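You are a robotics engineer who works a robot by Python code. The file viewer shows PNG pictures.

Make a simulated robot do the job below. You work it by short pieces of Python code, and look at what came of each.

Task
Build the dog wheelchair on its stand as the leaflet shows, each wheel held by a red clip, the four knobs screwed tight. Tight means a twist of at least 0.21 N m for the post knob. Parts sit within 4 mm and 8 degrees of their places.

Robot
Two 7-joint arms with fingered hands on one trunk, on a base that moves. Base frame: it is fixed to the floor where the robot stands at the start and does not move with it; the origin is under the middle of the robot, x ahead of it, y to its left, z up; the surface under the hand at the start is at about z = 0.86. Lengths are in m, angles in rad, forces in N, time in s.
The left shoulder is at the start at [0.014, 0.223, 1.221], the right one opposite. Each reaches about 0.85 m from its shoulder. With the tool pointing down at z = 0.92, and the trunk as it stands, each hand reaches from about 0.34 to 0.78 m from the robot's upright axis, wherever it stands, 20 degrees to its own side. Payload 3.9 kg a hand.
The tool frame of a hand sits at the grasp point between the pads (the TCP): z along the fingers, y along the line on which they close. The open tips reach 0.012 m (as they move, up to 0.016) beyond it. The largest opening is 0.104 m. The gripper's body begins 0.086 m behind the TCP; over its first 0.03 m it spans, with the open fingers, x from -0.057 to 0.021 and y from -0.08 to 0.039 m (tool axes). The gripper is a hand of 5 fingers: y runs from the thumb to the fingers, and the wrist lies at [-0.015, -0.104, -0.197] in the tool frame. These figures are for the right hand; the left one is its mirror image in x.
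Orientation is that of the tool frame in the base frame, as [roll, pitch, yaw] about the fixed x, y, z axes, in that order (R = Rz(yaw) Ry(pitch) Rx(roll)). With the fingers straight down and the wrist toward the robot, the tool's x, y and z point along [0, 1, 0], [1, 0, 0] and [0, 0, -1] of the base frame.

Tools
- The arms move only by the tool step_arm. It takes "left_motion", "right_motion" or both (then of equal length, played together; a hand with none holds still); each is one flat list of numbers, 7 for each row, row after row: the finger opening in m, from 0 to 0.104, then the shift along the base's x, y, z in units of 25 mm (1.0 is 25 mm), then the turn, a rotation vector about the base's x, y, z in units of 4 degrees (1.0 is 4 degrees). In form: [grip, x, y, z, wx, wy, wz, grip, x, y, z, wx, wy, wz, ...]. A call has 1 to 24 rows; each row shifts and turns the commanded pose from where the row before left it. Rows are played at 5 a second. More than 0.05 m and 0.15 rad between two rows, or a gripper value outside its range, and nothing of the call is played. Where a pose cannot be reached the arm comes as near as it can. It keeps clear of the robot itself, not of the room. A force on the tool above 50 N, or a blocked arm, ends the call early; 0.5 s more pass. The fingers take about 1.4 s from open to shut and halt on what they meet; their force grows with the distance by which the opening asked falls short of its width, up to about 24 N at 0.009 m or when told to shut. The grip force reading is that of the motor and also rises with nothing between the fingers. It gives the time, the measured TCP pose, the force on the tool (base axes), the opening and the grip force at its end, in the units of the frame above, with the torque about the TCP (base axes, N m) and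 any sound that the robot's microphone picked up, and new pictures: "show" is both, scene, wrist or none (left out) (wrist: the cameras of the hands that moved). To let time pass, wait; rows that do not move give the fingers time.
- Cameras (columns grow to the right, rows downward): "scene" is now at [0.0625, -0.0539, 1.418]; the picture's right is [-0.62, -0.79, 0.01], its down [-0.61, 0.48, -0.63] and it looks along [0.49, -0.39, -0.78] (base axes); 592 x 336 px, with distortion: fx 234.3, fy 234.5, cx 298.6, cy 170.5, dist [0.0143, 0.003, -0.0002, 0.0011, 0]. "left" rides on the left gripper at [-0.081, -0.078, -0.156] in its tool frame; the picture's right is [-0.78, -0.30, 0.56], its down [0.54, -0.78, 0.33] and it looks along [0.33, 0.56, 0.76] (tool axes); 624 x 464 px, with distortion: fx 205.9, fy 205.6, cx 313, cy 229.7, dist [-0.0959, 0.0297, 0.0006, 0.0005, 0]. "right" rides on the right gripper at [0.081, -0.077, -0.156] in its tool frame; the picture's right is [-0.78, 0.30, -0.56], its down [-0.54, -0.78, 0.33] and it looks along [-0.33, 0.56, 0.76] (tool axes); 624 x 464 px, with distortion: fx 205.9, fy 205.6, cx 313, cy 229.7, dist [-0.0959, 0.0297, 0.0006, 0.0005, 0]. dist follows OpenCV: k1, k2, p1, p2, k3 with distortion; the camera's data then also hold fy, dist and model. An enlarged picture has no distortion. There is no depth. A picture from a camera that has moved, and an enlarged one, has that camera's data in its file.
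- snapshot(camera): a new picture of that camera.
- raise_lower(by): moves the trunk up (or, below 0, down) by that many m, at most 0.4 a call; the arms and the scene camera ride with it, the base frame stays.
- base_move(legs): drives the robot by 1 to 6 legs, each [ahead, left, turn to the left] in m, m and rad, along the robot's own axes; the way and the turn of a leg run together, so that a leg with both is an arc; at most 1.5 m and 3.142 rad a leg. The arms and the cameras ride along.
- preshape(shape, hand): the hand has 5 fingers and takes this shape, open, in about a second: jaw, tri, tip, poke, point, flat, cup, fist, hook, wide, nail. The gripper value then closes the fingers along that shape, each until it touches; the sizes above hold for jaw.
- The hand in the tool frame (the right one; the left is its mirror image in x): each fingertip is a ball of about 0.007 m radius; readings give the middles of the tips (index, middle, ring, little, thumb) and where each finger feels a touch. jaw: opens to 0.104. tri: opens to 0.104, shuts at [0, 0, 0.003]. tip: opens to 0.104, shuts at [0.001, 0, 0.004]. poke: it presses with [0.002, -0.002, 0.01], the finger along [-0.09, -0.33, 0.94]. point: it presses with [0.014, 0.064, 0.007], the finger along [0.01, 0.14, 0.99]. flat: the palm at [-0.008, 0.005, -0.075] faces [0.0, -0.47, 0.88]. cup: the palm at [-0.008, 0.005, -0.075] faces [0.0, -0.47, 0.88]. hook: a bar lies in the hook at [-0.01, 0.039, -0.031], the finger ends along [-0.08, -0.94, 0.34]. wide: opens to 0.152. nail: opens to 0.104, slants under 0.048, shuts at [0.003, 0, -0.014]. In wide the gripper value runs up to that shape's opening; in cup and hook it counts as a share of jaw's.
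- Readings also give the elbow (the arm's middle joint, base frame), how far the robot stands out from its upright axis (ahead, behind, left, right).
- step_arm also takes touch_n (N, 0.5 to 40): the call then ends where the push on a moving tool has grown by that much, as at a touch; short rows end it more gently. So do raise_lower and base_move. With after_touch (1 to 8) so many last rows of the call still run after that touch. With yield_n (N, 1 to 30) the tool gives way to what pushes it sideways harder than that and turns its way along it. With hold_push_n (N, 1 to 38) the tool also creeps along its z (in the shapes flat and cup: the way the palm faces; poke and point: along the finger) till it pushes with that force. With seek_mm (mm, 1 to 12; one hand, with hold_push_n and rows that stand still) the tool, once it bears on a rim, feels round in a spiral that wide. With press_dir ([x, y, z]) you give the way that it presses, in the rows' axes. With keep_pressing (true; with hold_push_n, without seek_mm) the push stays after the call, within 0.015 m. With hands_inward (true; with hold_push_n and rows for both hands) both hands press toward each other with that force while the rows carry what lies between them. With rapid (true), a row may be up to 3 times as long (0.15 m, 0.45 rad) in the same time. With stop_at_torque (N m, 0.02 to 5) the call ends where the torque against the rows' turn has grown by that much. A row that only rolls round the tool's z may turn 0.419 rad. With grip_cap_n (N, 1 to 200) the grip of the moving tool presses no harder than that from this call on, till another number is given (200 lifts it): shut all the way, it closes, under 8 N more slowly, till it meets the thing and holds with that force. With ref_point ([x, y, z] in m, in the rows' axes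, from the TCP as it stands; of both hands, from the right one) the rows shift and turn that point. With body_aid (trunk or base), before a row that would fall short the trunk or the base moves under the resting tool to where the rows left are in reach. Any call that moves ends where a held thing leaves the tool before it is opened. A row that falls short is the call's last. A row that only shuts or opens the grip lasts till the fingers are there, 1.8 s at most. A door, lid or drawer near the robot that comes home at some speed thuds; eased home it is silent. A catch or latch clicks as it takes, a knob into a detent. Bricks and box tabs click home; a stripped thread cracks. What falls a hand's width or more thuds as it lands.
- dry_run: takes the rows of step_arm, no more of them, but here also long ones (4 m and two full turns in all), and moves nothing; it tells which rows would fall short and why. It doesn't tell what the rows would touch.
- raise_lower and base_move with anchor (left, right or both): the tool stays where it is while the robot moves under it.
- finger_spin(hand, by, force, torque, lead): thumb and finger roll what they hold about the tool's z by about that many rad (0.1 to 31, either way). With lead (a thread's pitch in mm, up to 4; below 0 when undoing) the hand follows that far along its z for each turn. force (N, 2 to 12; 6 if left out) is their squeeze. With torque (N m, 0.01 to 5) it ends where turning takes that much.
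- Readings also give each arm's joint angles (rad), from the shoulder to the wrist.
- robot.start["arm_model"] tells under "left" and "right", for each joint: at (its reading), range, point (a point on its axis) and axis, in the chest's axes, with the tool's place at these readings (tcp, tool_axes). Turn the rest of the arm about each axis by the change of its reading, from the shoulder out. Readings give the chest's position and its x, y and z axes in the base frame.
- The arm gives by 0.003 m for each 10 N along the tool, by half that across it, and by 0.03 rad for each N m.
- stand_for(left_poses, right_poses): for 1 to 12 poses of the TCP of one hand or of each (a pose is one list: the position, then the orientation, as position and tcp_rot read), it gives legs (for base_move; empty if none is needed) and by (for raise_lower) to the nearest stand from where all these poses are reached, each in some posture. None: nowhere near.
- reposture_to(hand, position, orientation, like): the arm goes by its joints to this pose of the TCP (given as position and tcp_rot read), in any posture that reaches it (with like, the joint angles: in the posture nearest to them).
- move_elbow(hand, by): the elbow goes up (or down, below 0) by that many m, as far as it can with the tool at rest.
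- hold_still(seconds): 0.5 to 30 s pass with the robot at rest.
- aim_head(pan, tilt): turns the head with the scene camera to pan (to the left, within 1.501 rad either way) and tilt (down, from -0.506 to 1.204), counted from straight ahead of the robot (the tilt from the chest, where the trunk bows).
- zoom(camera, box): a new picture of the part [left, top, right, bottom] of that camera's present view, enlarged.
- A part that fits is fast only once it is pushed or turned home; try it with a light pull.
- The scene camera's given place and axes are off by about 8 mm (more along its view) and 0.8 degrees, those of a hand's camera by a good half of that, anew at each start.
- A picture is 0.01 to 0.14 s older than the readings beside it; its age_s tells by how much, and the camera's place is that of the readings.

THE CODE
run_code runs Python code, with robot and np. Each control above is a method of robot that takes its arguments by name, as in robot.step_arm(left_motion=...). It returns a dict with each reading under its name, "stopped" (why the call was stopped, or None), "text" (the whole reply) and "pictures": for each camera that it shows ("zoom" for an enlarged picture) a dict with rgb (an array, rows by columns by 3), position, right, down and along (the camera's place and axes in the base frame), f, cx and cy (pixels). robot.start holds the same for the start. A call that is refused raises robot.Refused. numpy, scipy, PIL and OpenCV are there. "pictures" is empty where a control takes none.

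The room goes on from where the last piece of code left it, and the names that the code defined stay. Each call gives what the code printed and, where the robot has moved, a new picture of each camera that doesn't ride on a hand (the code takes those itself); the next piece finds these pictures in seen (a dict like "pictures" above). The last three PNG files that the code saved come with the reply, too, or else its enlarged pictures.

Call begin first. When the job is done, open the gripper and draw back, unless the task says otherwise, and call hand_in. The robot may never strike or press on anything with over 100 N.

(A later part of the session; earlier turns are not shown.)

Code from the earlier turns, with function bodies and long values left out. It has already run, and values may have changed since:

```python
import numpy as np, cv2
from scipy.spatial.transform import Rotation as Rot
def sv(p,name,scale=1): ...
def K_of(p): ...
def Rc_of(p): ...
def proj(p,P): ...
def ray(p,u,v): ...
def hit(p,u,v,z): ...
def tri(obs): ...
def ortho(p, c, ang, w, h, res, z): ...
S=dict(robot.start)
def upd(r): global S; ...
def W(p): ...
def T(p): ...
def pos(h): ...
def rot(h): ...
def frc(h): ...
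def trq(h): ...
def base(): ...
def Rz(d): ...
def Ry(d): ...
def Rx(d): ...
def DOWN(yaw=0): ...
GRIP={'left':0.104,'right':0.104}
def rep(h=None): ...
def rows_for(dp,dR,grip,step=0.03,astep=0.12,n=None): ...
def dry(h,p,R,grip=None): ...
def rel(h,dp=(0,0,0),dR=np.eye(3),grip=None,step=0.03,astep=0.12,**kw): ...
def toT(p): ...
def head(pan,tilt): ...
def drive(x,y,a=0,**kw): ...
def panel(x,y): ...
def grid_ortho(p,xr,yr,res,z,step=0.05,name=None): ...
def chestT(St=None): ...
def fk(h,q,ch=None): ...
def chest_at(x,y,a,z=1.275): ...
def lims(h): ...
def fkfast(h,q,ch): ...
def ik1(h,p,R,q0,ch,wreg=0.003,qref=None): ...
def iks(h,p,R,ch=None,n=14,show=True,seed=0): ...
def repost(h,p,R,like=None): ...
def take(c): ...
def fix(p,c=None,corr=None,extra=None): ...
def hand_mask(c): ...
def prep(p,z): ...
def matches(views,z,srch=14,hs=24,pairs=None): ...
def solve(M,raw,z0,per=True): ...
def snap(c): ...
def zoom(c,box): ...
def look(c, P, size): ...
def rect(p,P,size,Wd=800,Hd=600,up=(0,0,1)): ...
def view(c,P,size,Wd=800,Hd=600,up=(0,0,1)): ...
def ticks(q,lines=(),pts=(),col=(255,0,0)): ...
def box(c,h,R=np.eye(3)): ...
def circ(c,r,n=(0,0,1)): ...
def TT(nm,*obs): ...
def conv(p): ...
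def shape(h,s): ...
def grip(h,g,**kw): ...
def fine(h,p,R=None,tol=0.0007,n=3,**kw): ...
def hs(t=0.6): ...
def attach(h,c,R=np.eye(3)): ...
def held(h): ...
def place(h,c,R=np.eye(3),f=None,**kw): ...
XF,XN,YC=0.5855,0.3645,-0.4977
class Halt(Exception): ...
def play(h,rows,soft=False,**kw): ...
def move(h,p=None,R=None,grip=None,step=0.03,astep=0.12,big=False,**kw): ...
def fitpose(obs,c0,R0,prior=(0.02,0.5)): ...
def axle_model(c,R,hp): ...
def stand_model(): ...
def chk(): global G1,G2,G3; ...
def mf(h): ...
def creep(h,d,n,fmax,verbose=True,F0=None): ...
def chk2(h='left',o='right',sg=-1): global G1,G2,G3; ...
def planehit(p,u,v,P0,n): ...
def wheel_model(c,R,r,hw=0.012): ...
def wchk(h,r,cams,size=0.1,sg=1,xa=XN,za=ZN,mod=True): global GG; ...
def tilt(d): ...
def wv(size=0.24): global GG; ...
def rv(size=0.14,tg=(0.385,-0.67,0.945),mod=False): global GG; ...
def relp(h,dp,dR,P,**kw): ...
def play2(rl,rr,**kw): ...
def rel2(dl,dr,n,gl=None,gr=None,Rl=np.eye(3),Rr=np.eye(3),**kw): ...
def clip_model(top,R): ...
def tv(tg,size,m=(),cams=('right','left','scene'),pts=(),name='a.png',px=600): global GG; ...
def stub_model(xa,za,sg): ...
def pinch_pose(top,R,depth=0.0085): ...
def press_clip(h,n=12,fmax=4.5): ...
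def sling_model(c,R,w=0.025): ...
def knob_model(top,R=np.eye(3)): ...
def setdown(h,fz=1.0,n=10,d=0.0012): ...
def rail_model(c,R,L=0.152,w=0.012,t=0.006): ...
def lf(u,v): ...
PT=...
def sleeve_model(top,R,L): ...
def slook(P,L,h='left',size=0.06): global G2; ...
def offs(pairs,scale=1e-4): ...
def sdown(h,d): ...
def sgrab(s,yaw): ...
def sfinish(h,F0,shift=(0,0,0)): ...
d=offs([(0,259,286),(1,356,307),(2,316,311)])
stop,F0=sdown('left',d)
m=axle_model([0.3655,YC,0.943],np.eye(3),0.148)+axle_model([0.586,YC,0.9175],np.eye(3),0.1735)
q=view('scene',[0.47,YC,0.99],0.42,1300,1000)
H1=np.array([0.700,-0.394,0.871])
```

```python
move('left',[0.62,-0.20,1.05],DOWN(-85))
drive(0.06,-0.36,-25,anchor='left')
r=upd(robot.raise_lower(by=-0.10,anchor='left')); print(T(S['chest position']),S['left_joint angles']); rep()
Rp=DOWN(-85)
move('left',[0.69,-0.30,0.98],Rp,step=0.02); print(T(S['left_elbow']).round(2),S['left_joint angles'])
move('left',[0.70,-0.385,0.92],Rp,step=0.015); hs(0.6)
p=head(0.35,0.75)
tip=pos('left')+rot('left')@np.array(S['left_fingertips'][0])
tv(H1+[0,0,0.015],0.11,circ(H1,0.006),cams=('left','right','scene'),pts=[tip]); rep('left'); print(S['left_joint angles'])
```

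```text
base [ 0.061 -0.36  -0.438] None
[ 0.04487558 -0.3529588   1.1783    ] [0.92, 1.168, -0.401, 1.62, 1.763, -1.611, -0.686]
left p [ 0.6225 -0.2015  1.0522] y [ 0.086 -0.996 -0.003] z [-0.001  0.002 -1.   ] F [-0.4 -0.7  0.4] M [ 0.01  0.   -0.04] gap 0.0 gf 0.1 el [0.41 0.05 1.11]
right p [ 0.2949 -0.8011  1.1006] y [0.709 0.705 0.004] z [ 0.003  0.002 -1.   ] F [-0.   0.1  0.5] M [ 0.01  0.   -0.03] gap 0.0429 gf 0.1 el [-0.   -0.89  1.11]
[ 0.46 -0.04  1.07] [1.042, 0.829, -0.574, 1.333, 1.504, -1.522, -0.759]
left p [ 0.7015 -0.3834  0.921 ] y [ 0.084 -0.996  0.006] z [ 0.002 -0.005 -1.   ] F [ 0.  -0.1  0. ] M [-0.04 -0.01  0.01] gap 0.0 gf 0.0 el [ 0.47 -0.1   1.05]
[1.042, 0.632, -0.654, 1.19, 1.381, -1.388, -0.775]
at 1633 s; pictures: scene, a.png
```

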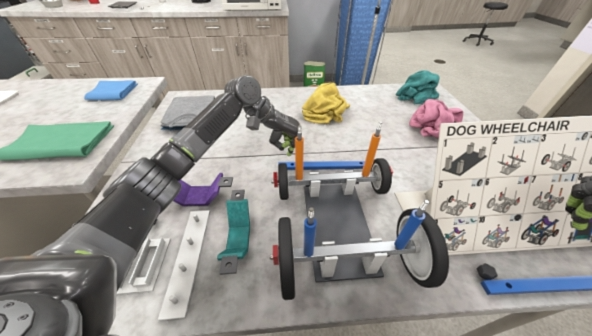

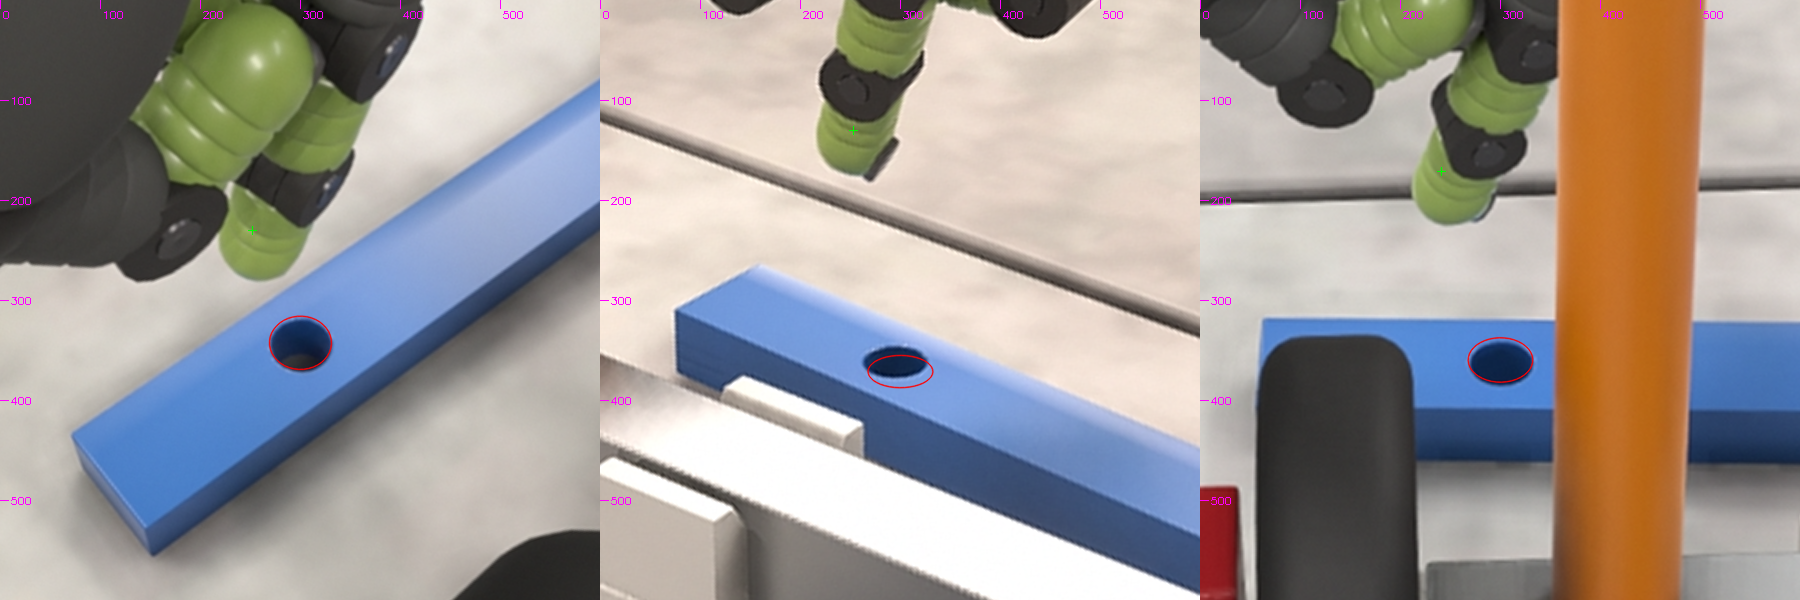

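```python
off=Rp@np.array([-0.0018,0,0.0033])
fine('left',np.array([0.6995,-0.3935,0.889])-off,Rp,step=0.01)
hs(0.6); F0=mf('left').copy()
creep('left',[0,0,-0.002],12,1.2,F0=F0)
for i in range(3):
    F=mf('left')-F0
    dz=np.clip((F[2]-2.0)*0.0003,-0.0008,0.001)
    play('left',rows_for(np.array([0,0.02,dz]),np.eye(3),GRIP['left'],n=3)+[[GRIP['left'],0,0,0,0,0,0]]*3)
    print(pos('left').round(4),mf('left').round(1))
tv(pos('left')+[0,-0.05,0],0.25,cams=('left','right','scene'))
```

```text
[ 0.7025 -0.3928  0.8881] [ 0.3 -0.2  0.1] [ 0.03 -0.01  0.  ] 
[ 0.7023 -0.3922  0.8871] [0.2 0.3 0.1] [ 0.   -0.01 -0.01] 
[ 0.7019 -0.392   0.8847] [0.  0.2 0. ] [-0.01 -0.   -0.01] 
[ 0.7018 -0.3921  0.8844] [-0.2 -0.1  0.8] [-0.02  0.   -0.03] 
[ 0.7026 -0.3938  0.8833] [0.6 0.1 5.1] [-0.01 -0.03  0.  ] 
[ 0.703  -0.3746  0.8834] [ 0.2 -1.7  3.6]
[ 0.7024 -0.3524  0.8842] [-0.5 -0.3  3. ]
[ 0.7035 -0.3313  0.8834] [ 0.2 -1.6  4. ]
at 1646 s; pictures: scene, a.png
```

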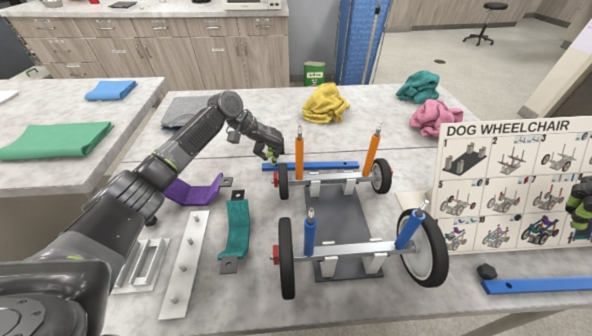

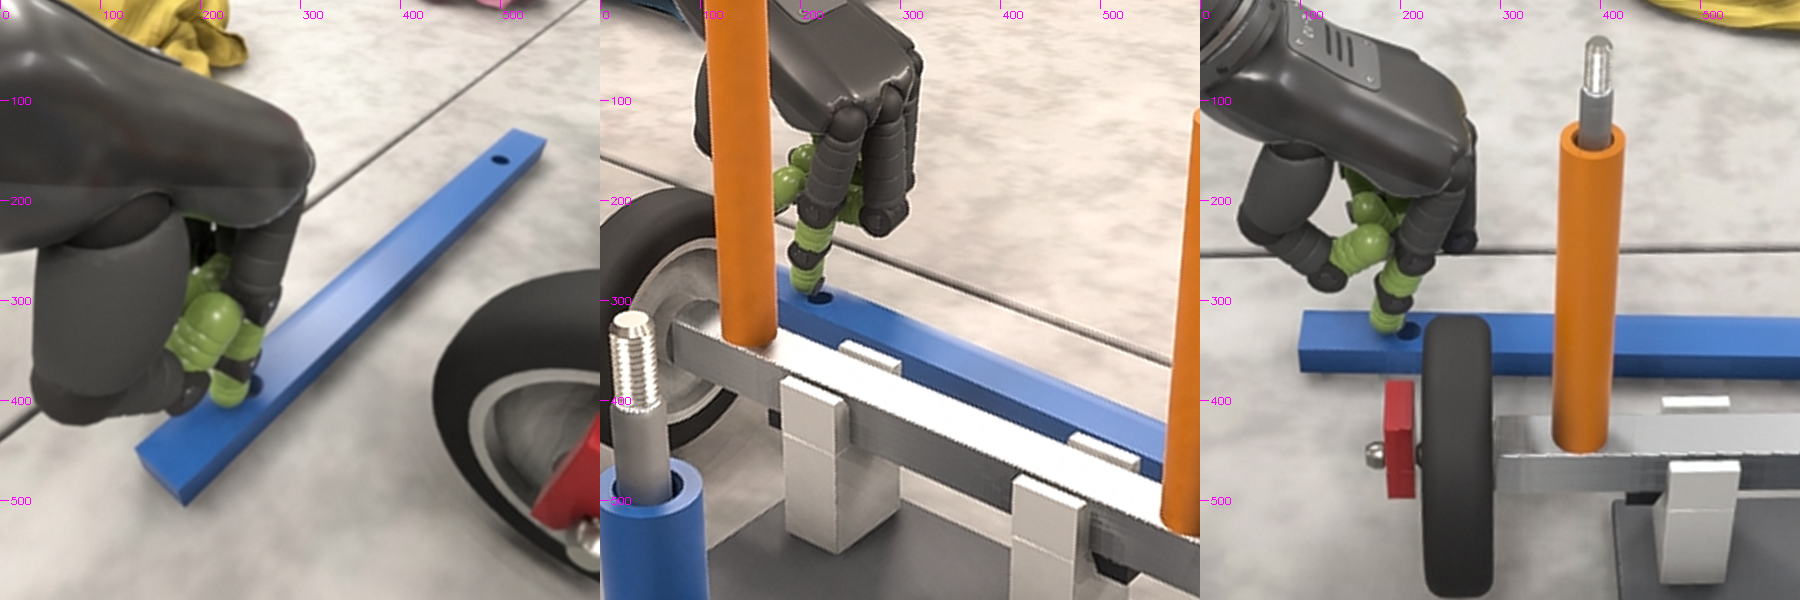

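```python
for i in range(7):
    F=mf('left')-F0
    dz=np.clip((F[2]-4.0)*0.0003,-0.0008,0.001)
    play('left',rows_for(np.array([-0.001,0.02,dz]),np.eye(3),GRIP['left'],n=3)+[[GRIP['left'],0,0,0,0,0,0]]*3)
    print(pos('left').round(4),mf('left').round(1))
tv(pos('left')+[0,-0.05,0],0.25,cams=('left','right','scene')); rep('left')
```

```text
[ 0.7012 -0.3132  0.8845] [ 0.1 -1.4  3.2]
[ 0.6998 -0.2936  0.8838] [-0.4 -1.7  5. ]
[ 0.7012 -0.2722  0.8841] [-0.4 -1.1  2.7]
[ 0.6983 -0.254   0.8847] [ 0.1 -1.7  4. ]
[ 0.6979 -0.2338  0.8835] [-0.  -1.7  4.8]
[ 0.697  -0.2123  0.884 ] [ 0.3 -1.   3. ]
[ 0.696  -0.1948  0.8851] [ 0.5 -1.9  3.9]
left p [ 0.696  -0.1948  0.8851] y [ 0.09  -0.996 -0.003] z [ 0.002  0.003 -1.   ] F [ 0.9 -2.4  2.8] M [-0.08 -0.04  0.03] gap 0.0 gf 0.1 el [0.42 0.01 1.04]
{'left_mean force': [-0.21, -1.98, 3.91], 'left_touch': [[0.0006, 0.0069, 0.0094], None, None, None, None], 'right_mean force': [0.13, 0.11, -0.3], "left joints allow a turn about the tool's z of": [1.222, -4.014]}
at 1656 s; pictures: scene, a.png
```

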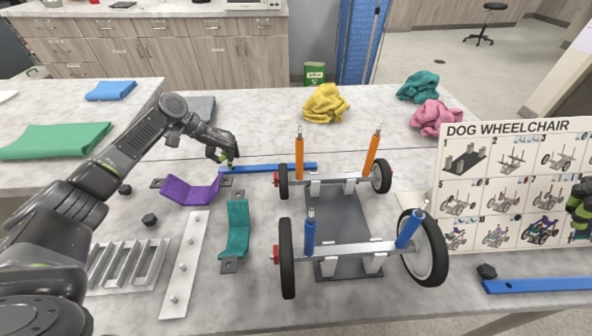

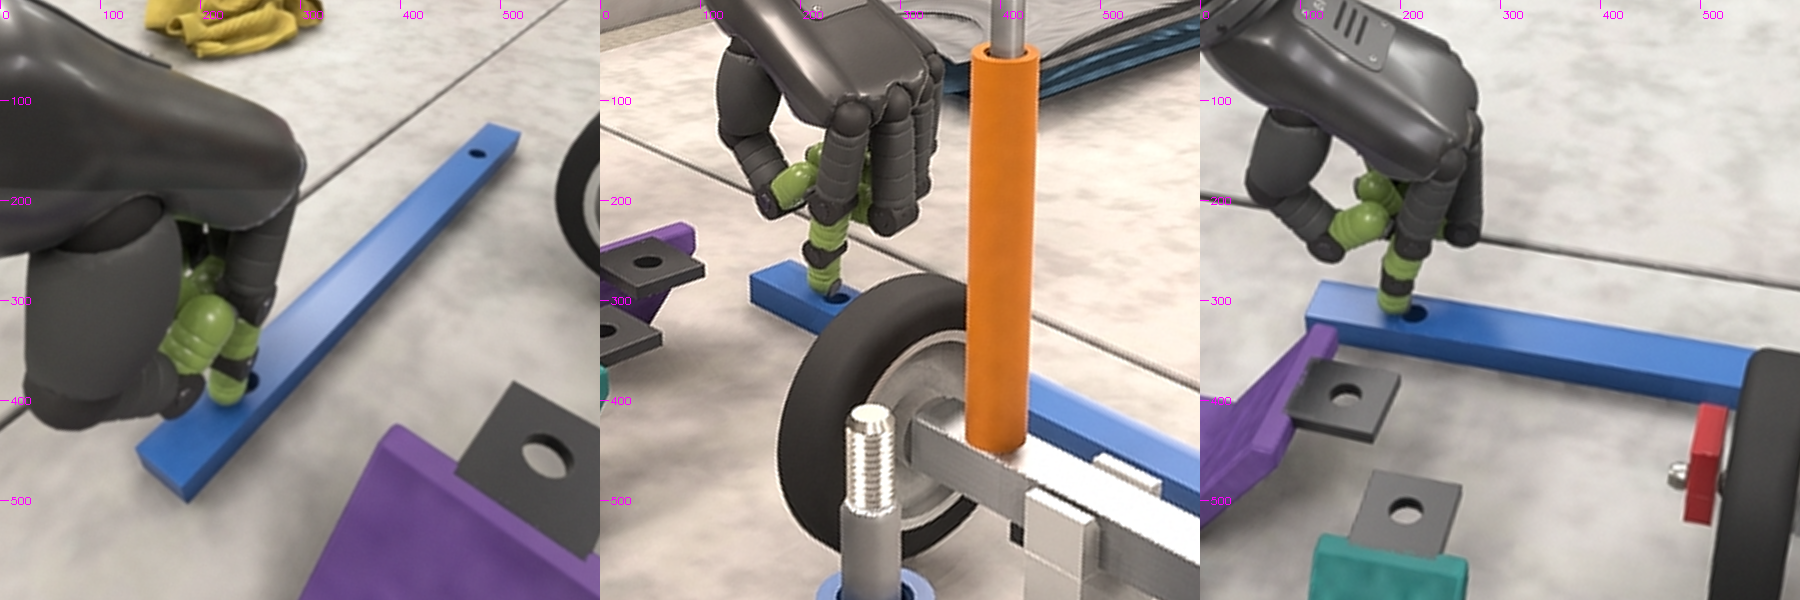

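```python
for i in range(8):
    F=mf('left')-F0
    dz=np.clip((F[2]-4.0)*0.0003,-0.0008,0.001)
    play('left',rows_for(np.array([0.0005,0.024,dz]),np.eye(3),GRIP['left'],n=3)+[[GRIP['left'],0,0,0,0,0,0]]*3)
    print(pos('left').round(4),mf('left').round(1))
rel('left',[0,0,0.03],step=0.01)
move('left',[0.66,-0.05,1.02],DOWN(-60))
shape('left','jaw'); grip('left',0.044,grip_cap_n=200)
drive(0.05,-0.30,-12,anchor='left')
move('left',[0.69,-0.12,0.98],DOWN(0)); hs(0.6); rep(); print(S['left_joint angles'])
p=head(0.45,0.75)
grid_ortho(view('scene',[0.66,-0.12,0.87],0.5,1100,800),(0.52,0.80),(-0.35,0.12),0.0004,0.871,0.05,'a.png')
```

```text
[ 0.6966 -0.1689  0.8847] [-0.2 -0.9  2.9]
[ 0.6976 -0.1456  0.8848] [ 0.3 -1.3  4.1]
[ 0.6972 -0.1211  0.8854] [-0.2 -1.4  4.9]
[ 0.6972 -0.0973  0.8836] [ 0.1 -2.   4.6]
[ 0.6959 -0.072   0.8847] [-0.3 -0.9  3.4]
[ 0.6967 -0.0489  0.8844] [-0.  -2.   4.1]
[ 0.698  -0.0242  0.8835] [-0.3 -0.9  3.1]
[ 0.6982 -0.0009  0.885 ] [ 0.7 -1.4  4.6]
base [ 0.049 -0.298 -0.21 ] None
left p [ 0.6885 -0.1193  0.9808] y [ 1.    -0.004  0.001] z [ 0.001 -0.004 -1.   ] F [ 0.3  0.3 -0.5] M [ 0.    0.02 -0.01] gap 0.0436 gf 0.0 el [0.37 0.07 1.05]
right p [ 0.3779 -0.6789  1.1001] y [0.534 0.845 0.002] z [ 0.003  0.    -1.   ] F [ 0.   0.5 -0.9] M [-0.01 -0.04 -0.01] gap 0.0429 gf 0.1 el [ 0.1  -0.83  1.11]
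{'left_mean force': [-0.22, 0.24, -0.03], 'right_mean force': [0.15, -0.22, -0.15]}
[1.012, 0.742, -0.642, 1.613, 0.684, -1.541, 0.668]
at 1682 s; pictures: scene, a.png
```

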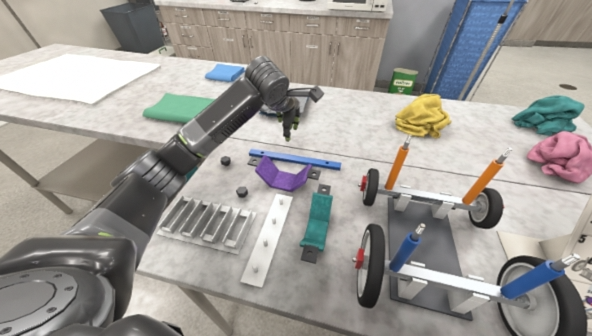

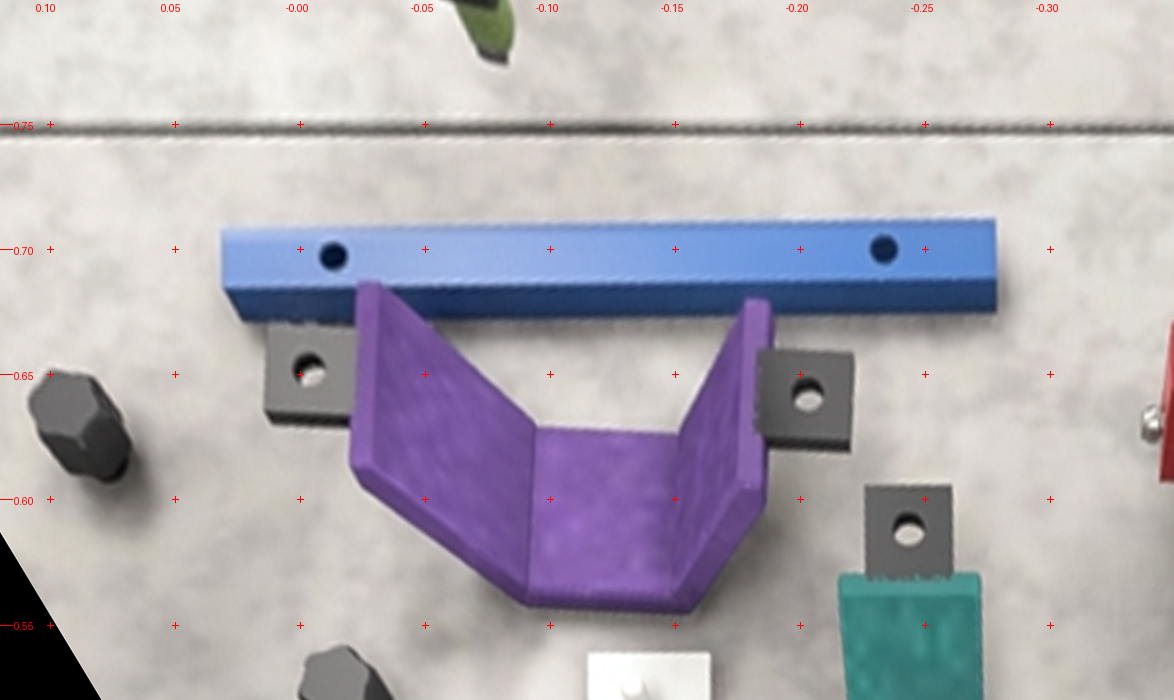

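```python
move('right',[0.36,-0.76,1.18],DOWN(65))
cR1=np.array([0.6987,-0.1235,0.865]); RR1=Rz(90.65); Rg=DOWN(0.65)
move('left',[0.6987,-0.1265,0.92],Rg,grip=0.042,step=0.015); rep('left')
fine('left',[0.6987,-0.1265,0.878],Rg,step=0.01)
setdown('left',fz=0.8,n=7)
rel('left',[0,0,0.0012])
grip('left',0.016); grip('left',0.0125); hs(0.6); rep('left')
attach('left',cR1,RR1)
rel('left',[0,0,0.03],step=0.008); rel('left',[0,0,0.05],step=0.015); hs(0.8); rep('left')
c,R=held('left'); m=rail_model(c,R)
tv(c,0.36,m,cams=('left','scene'),px=800)
```

```text
left p [ 0.6973 -0.1254  0.9203] y [ 1.     0.015 -0.002] z [-0.002  0.007 -1.   ] F [-0.2 -0.3  0.3] M [0.01 0.   0.  ] gap 0.0419 gf 0.1 el [0.37 0.07 1.03]
{"left joints allow a turn about the tool's z of": [1.745, -1.92]}
[ 0.7001 -0.1257  0.8785] [0.2 0.2 0.1] [0. 0. 0.] 
[ 0.6987 -0.1239  0.8775] [-0.1 -0.2 -0.2] [-0.03 -0.01  0.01] 
[ 0.6993 -0.1257  0.8758] [-0.3  0.   0. ] [0.01 0.04 0.04] 
[ 0.6997 -0.1257  0.8752] [-0.1  0.2  0.2] [0.02 0.01 0.03] 
[ 0.6976 -0.1247  0.8736] [0.3 0.1 0.1] [-0.01  0.01  0.01] 
[ 0.697  -0.1249  0.8738] [ 0.2 -0.1  0.2] [0.02 0.01 0.01] 
[ 0.6976 -0.1249  0.8735] [-0.8  0.1  1.4] [ 0.01 -0.05 -0.03] 
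held at [ 0.6971 -0.1259  0.88  ]
left p [ 0.6969 -0.1251  0.8737] y [ 1.     0.013 -0.002] z [-0.002 -0.001 -1.   ] F [ 1.4 -0.5  0.1] M [ 0.03 -0.03  0.  ] gap 0.0193 gf 18.0 el [0.35 0.07 1.01]
{'left_mean force': [0.12, 0.36, 0.16], 'left_touch': [[-0.006, 0.0132, 0.0035], [0.0095, 0.0118, 0.0036], [0.0272, 0.011, 0.0004], None, [-0.0008, -0.0109, 0.0015]], 'right_mean force': [-0.16, 0.06, 0.26]}
left p [ 0.6973 -0.1247  0.9529] y [ 1.     0.013 -0.002] z [-0.002  0.001 -1.   ] F [-0.2  0.  -0.8] M [ 0.02  0.03 -0.01] gap 0.019 gf 17.5 el [0.37 0.07 1.04]
{'left_mean force': [0.07, -0.01, -1.56], 'left_touch': [[-0.0064, 0.0122, 0.0037], [0.0116, 0.011, 0.0039], [0.0273, 0.0107, 0.0011], None, [0.0009, -0.0121, 0.0032]], 'right_mean force': [0.08, 0.16, -0.04]}
at 1701 s; pictures: scene, a.png
```

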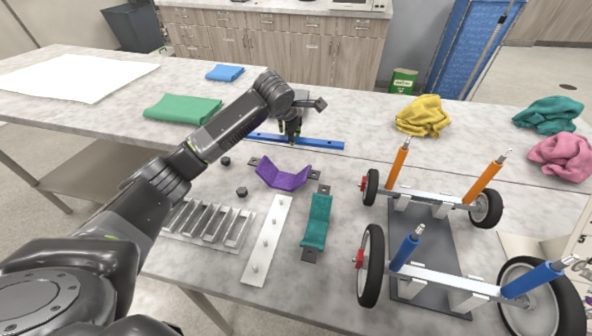

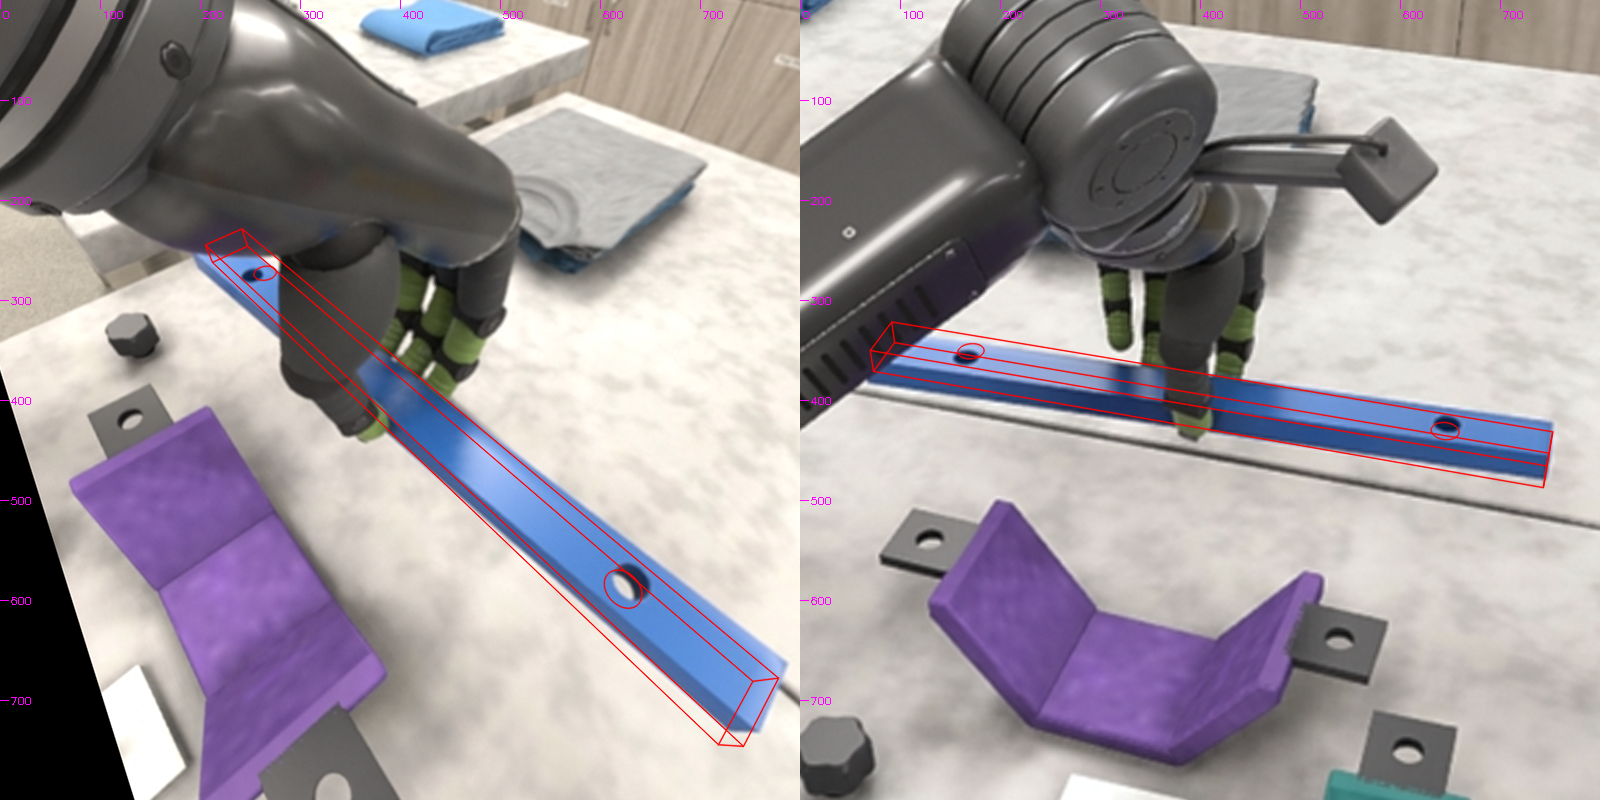

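```python
move('left',[0.62,-0.12,1.05],Rg,step=0.02)
r=upd(robot.raise_lower(by=0.098)); 
move('left',[0.56,-0.14,1.15],DOWN(-45),astep=0.05,step=0.02)
move('left',[0.52,-0.17,1.15],DOWN(-91),astep=0.05,step=0.02)
drive(-0.03,-0.46,0,anchor='left'); rep(); print(S['left_joint angles'],S['right_joint angles'])
RX=np.eye(3)
cL=np.array([0.4757,YC+0.09,1.11])
place('left',cL+[0,0.04,0.02],Rz(-1.5),astep=0.05,step=0.02)
place('left',cL,Rz(-1.5),step=0.012)
move('right',[0.47,-0.66,1.19],DOWN(72))
p=head(0.05,0.7); hs(0.8)
def rlook(h,side,size=0.07):
    global GN,GF
    c,R=held(h); m=rail_model(c,R)
    GN=[view(k,PT['N'+side]+[0,0,0.008],size,500,500) for k in('left','right','scene')]
    GF=[view(k,PT['F'+side]+[0,0,0.008],size,500,500) for k in('left','right','scene')]
    sv(np.vstack([np.hstack([ticks(g,m,[PT['N'+side]]) for g in GN]),np.hstack([ticks(g,m,[PT['F'+side]]) for g in GF])]),'a.png')
    print(c.round(4),Rot.from_matrix(R).as_euler('xyz',degrees=True).round(2))
rlook('left','L')
```

```text
base [-0.031 -0.464  0.001] None
left p [ 0.5196 -0.1708  1.149 ] y [-0.021 -1.    -0.006] z [-0.007  0.006 -1.   ] F [ 0.2 -0.6 -2.1] M [-0.01  0.01 -0.02] gap 0.019 gf 16.7 el [ 0.26 -0.08  1.23]
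right p [ 0.3694 -0.8487  1.2767] y [ 0.222  0.975 -0.002] z [-0.001 -0.001 -1.   ] F [ 0.4 -0.3 -0.4] M [0.   0.   0.04] gap 0.0429 gf 0.0 el [ 0.15 -0.97  1.26]
{'left_touch': [[-0.0066, 0.012, 0.0038], [0.0109, 0.0112, 0.0047], [0.027, 0.0098, 0.0014], None, [0.0, -0.0124, 0.0026]]}
[1.318, 0.567, -0.564, 0.899, 1.487, -1.944, -1.267] [1.363, 1.073, -0.538, 1.426, 1.929, -2.005, -0.777]
[ 0.4781 -0.4082  1.1093] [ 0.17 -0.06 -1.65]
at 1727 s; pictures: scene, a.png
```

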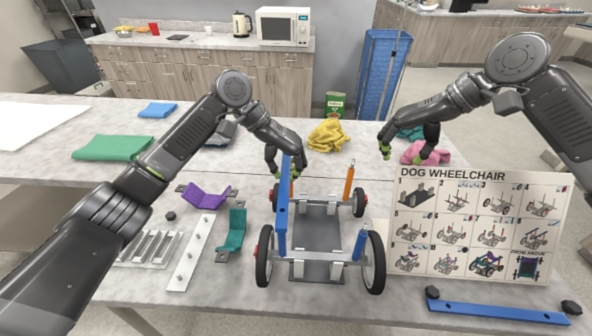

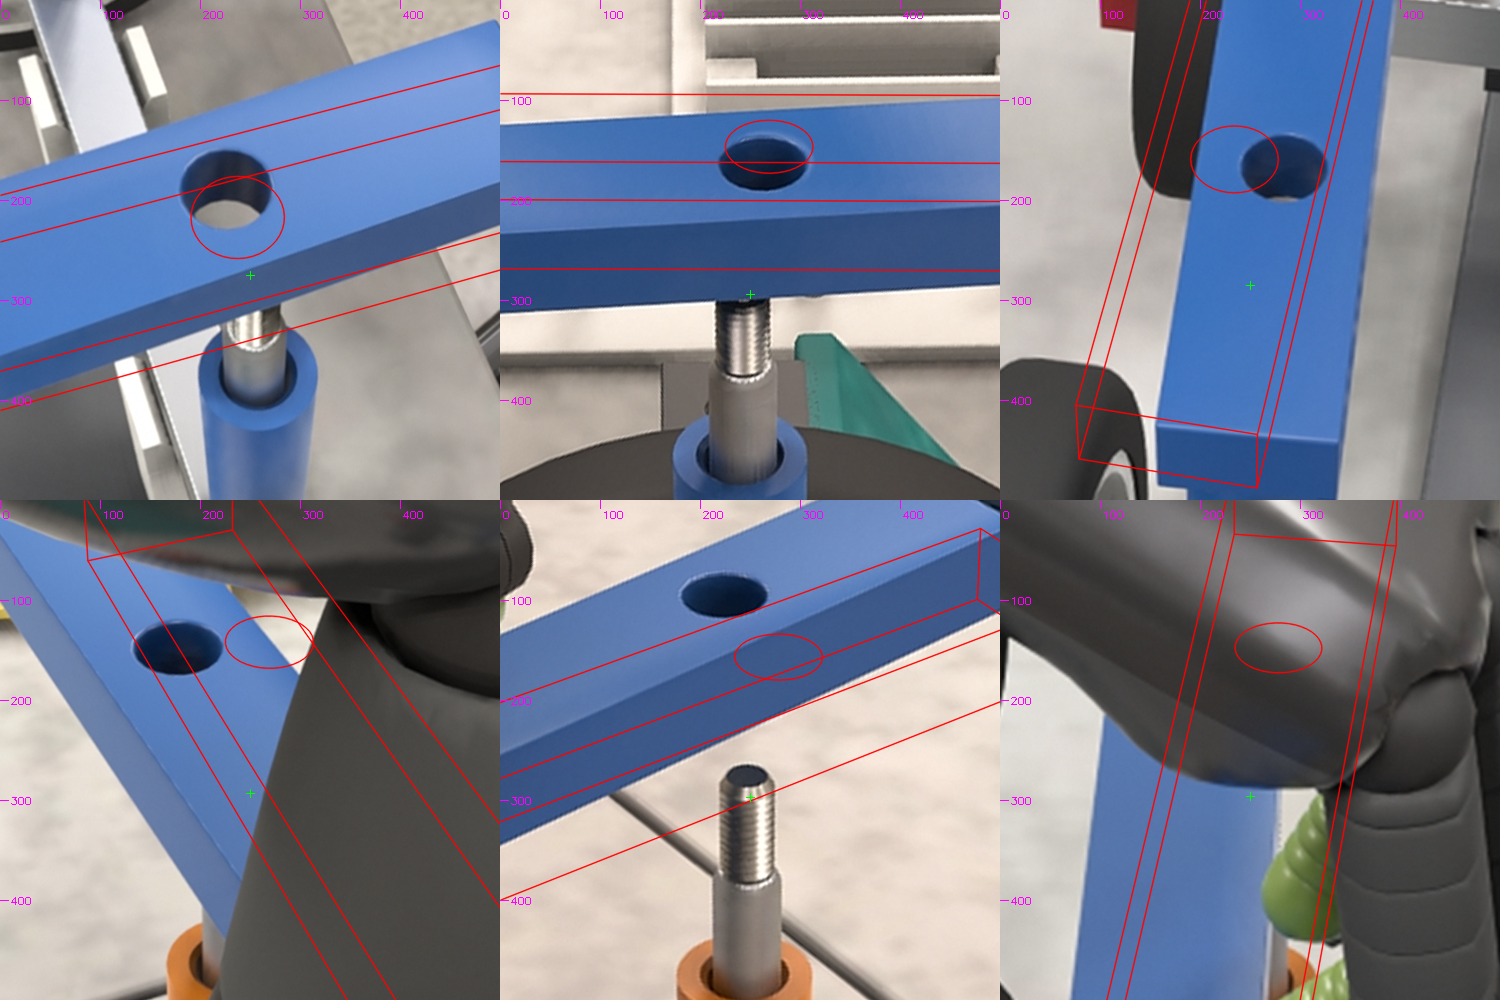

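```python
def offs2(G,pairs,size=0.07,px=500):
    A=np.array([G[i]['right'][:2] for i,_,_ in pairs]); b=np.array([(p_-s_)*size/px for _,s_,p_ in pairs])
    d=np.linalg.lstsq(A,b,rcond=None)[0]; print('shift',(d*1e3).round(1),'res',((A@d-b)*1e3).round(1),A.round(2).tolist()); return np.r_[d,0]
dn=offs2(GN,[(0,226,252),(1,263,243),(2,283,252)])
df=offs2(GF,[(0,178,236),(1,224,247)])
hn=TT('near hole',(GN[0],226,189),(GN[1],263,162),(GN[2],283,167))
hf=TT('far hole',(GF[0],178,147),(GF[1],224,95))
pn=TT('near sleeve',(GN[0],258,372),(GN[1],240,455))
print(planehit(GF[1],247,276,PT['FL'],[0,1,0]),planehit(GF[1],224,95,PT['FL']-df,[0,1,0]),planehit(GN[1],263,162,PT['NL']-dn,[0,1,0]))
```

```text
shift [-2.6  3.9] res [0.1 0.1 0. ] [[-0.95, 0.32], [1.0, -0.02], [0.16, -0.99]]
shift [-2. -8.] res [ 0. -0.] [[-0.39, -0.92], [0.8, -0.6]]
near hole [ 0.3677 -0.4104  1.1154] [ 8.9  7.7 10.8]
far hole [ 0.5884 -0.3982  1.1184] [2.7 2.6]
near sleeve [ 0.3644 -0.4056  1.0576] [2.3 2.5]
[ 0.58547191 -0.4077      1.09484403] [ 0.58750983 -0.39971425  1.11984638] [ 0.36716608 -0.41163055  1.11746446]
at 1727 s; pictures: none, as the robot has not moved
```

```python
def radj(h,side,dn,df,dz=0,pitch=0):
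    cen=(PT['N'+side]+PT['F'+side])/2-(dn+df)/2; cen[2]=held(h)[0][2]
    yaw=np.degrees((df[1]-dn[1])/0.22)
    relp(h,(dn+df)/2+[0,0,dz],Ry(pitch)@Rz(yaw),cen,astep=0.02,step=0.005); hs(0.8)
    attach(h,np.r_[((PT['N'+side]+PT['F'+side])/2)[:2],cen[2]+dz],np.eye(3))
radj('left','L',dn,df,dz=-0.006,pitch=0.6)
rlook('left','L')
```

```text
[ 0.4758 -0.4077  1.1033] [0. 0. 0.]
at 1729 s; pictures: scene, a.png
```

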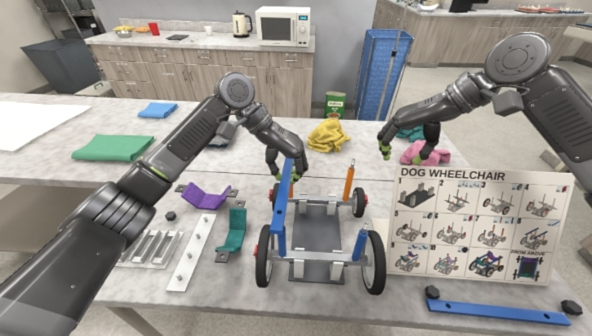

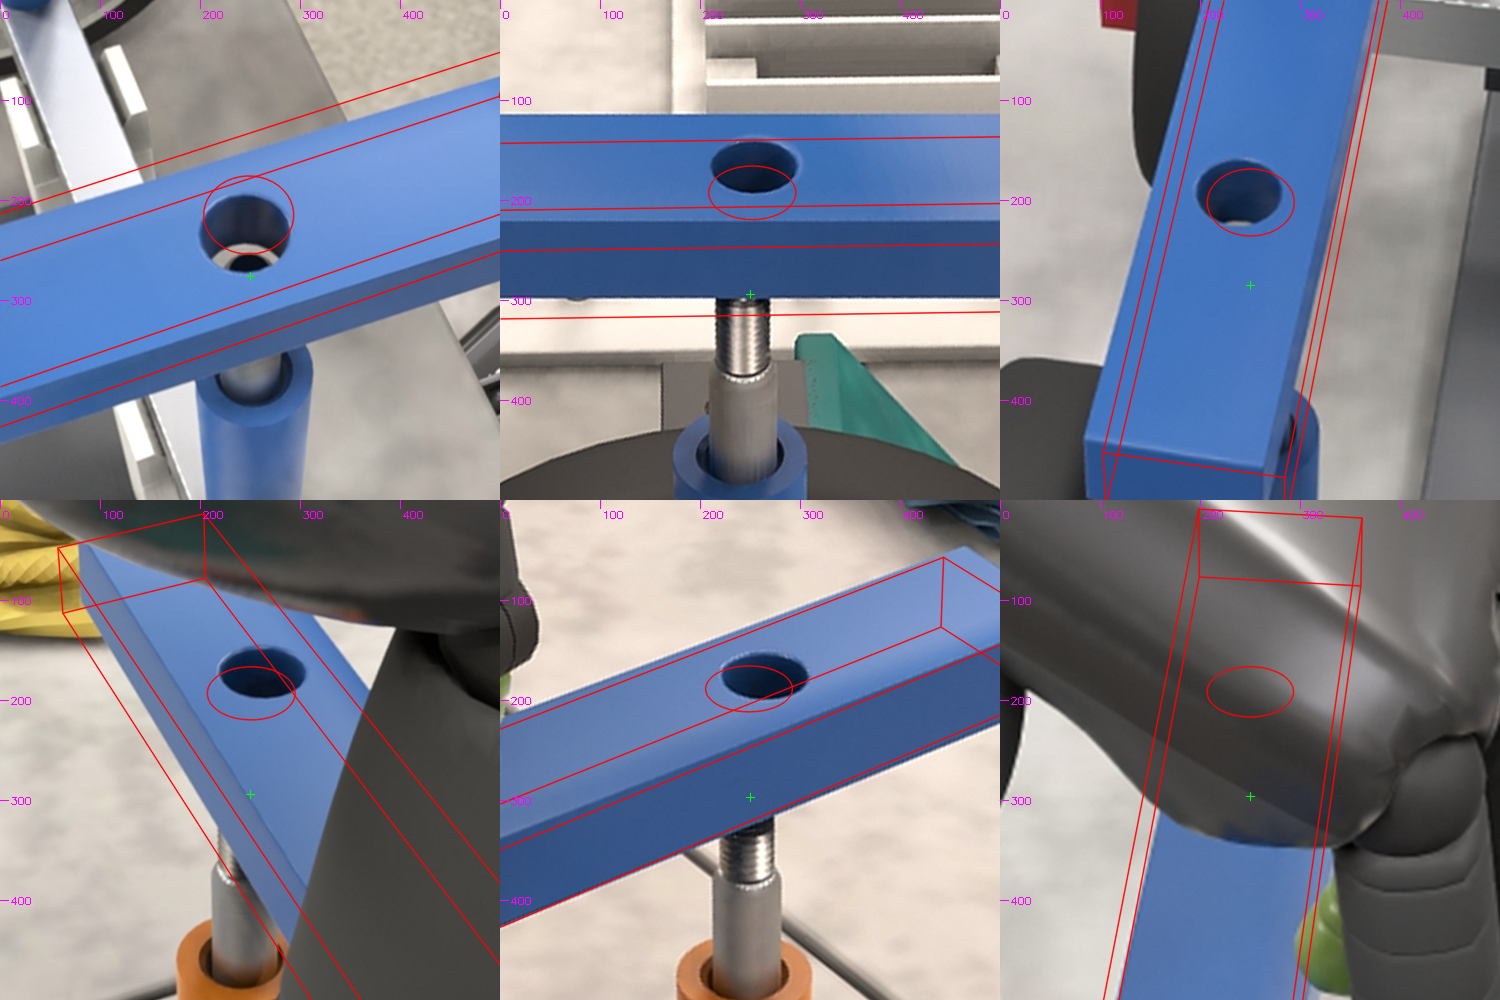

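```python
dn=offs2(GN,[(0,245,252),(1,253,243),(2,238,252)])
df=offs2(GF,[(0,261,244),(1,264,247)])
radj('left','L',dn,df,dz=-0.002)
rlook('left','L')
```

```text
shift [-1.6 -2.2] res [-0.2 -0.2 -0.1] [[-0.93, 0.36], [1.0, -0.02], [0.16, -0.99]]
shift [-0.8  2.9] res [0. 0.] [[-0.41, -0.91], [0.8, -0.6]]
[ 0.4758 -0.4077  1.1013] [0. 0. 0.]
at 1731 s; pictures: scene, a.png
```

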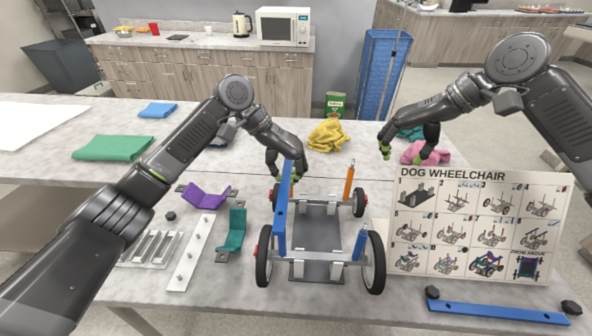

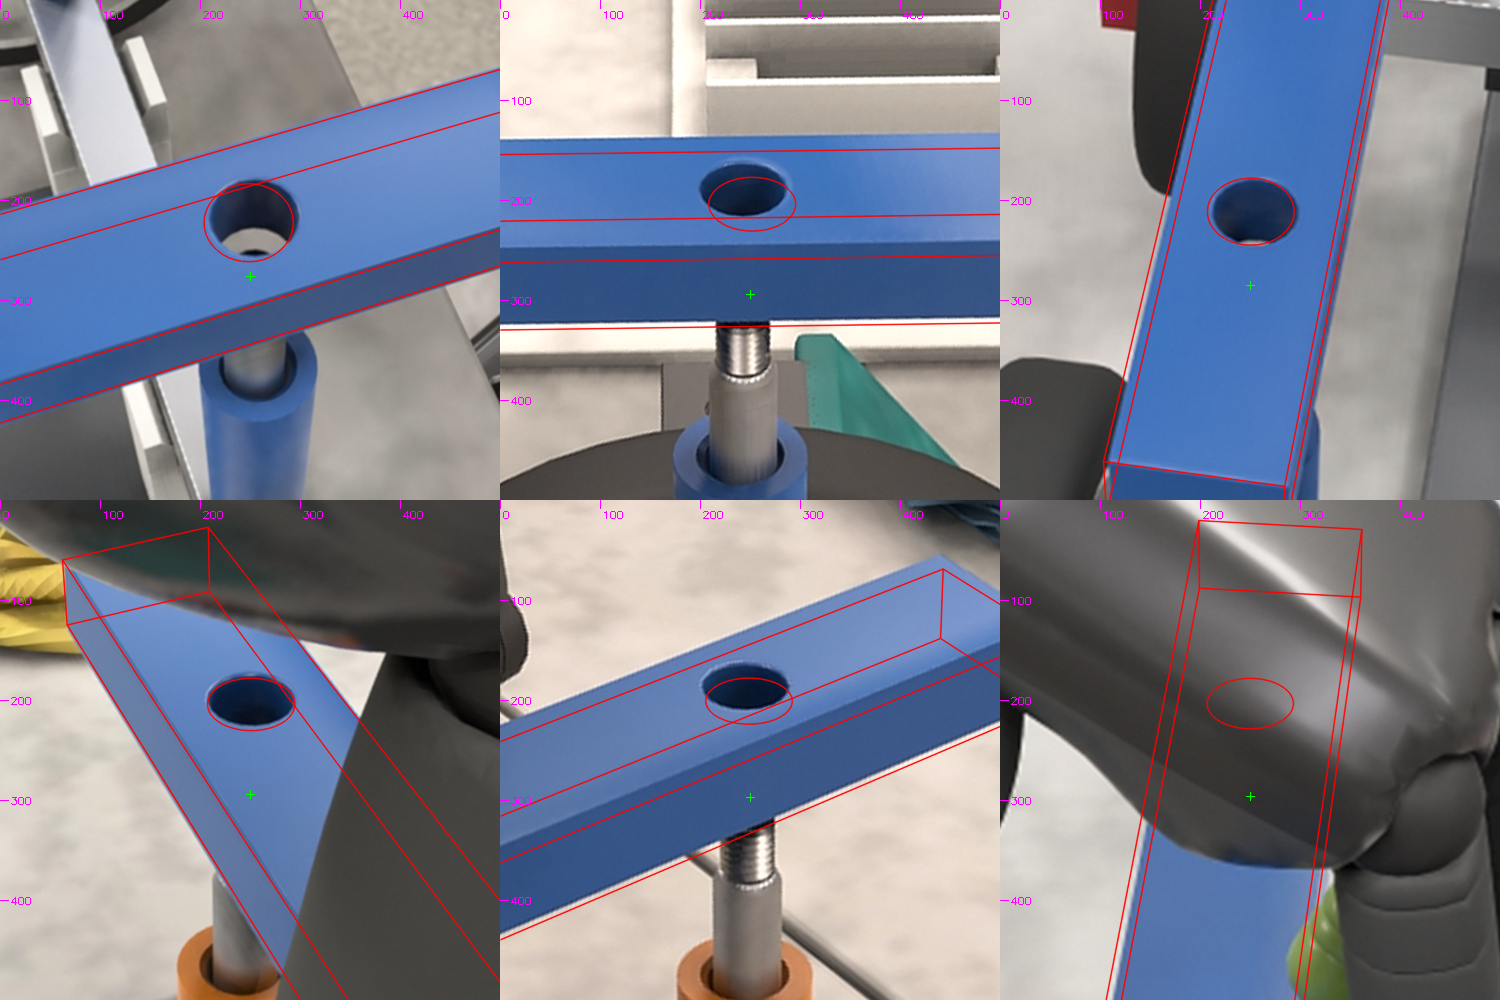

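```python
def rdown(h,zend,step=0.003,fmax=2.5):
    hs(0.6); F0=mf(h).copy(); print('F0',F0.round(1))
    for i in range(30):
        F=mf(h)-F0; lat=np.where(np.abs(F[:2])>0.6,F[:2]*0.0004,0)
        d=step if held(h)[0][2]>zend+0.004 else 0.0012
        r=play(h,rows_for(np.array([lat[0],lat[1],-d]),np.eye(3),GRIP[h],n=1)+[[GRIP[h],0,0,0,0,0,0]]*3)
        F=mf(h)-F0; print(held(h)[0].round(4),F.round(1),trq(h).round(2),r.get('heard',''))
        if F[2]>fmax or held(h)[0][2]<zend-0.006: break
rdown('left',1.062)
rlook('left','L',0.09)
```

```text
F0 [-0.1 -0.1 -1.4]
[ 0.4752 -0.408   1.0984] [ 0.3 -0.1  0.2] [-0.02 -0.02 -0.02] 
[ 0.4752 -0.4068  1.0955] [0.6 0.1 0.5] [-0.01 -0.01 -0.03] 
[ 0.4756 -0.4085  1.092 ] [0.  0.  0.2] [ 0.01 -0.03 -0.01] 
[ 0.4747 -0.4084  1.0899] [ 0.2 -0.1 -0. ] [-0.   -0.02 -0.04] 
[ 0.4754 -0.4076  1.0879] [0.2 0.3 0.3] [0.03 0.03 0.  ] 
[ 0.4763 -0.406   1.0847] [ 0.  -0.2  0.5] [-0.01 -0.    0.01] 
[ 0.4765 -0.4077  1.0807] [-0.   0.1 -0.1] [0.   0.   0.05] 
[ 0.4751 -0.4078  1.0793] [ 0.4 -0.   0.2] [-0.03 -0.   -0.07] 
[ 0.4757 -0.407   1.0744] [ 0.5 -0.   0.2] [-0.03  0.02  0.01] 
[ 0.475  -0.4078  1.0711] [ 0.4 -0.3  0.1] [0.01 0.01 0.  ] 
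[ 0.4757 -0.4061  1.0684] [ 0.  -0.3  0.3] [ 0.01 -0.01  0.01] 
[ 0.4749 -0.4078  1.0651] [ 0.5 -0.2  0.4] [-0.01  0.02  0.05] 
[ 0.4751 -0.408   1.0655] [0.6 0.1 0.4] [ 0.04  0.03 -0.05] 
[ 0.4758 -0.4083  1.0648] [ 0.  -0.2  1.7] [-0.01  0.01  0.02] 
[ 0.4759 -0.4085  1.0644] [0.5 0.1 4.7] [-0.06 -0.03  0.  ] 
[ 0.4759 -0.4085  1.0644] [-0.12  0.01  0.06]
at 1746 s; pictures: scene, a.png
```

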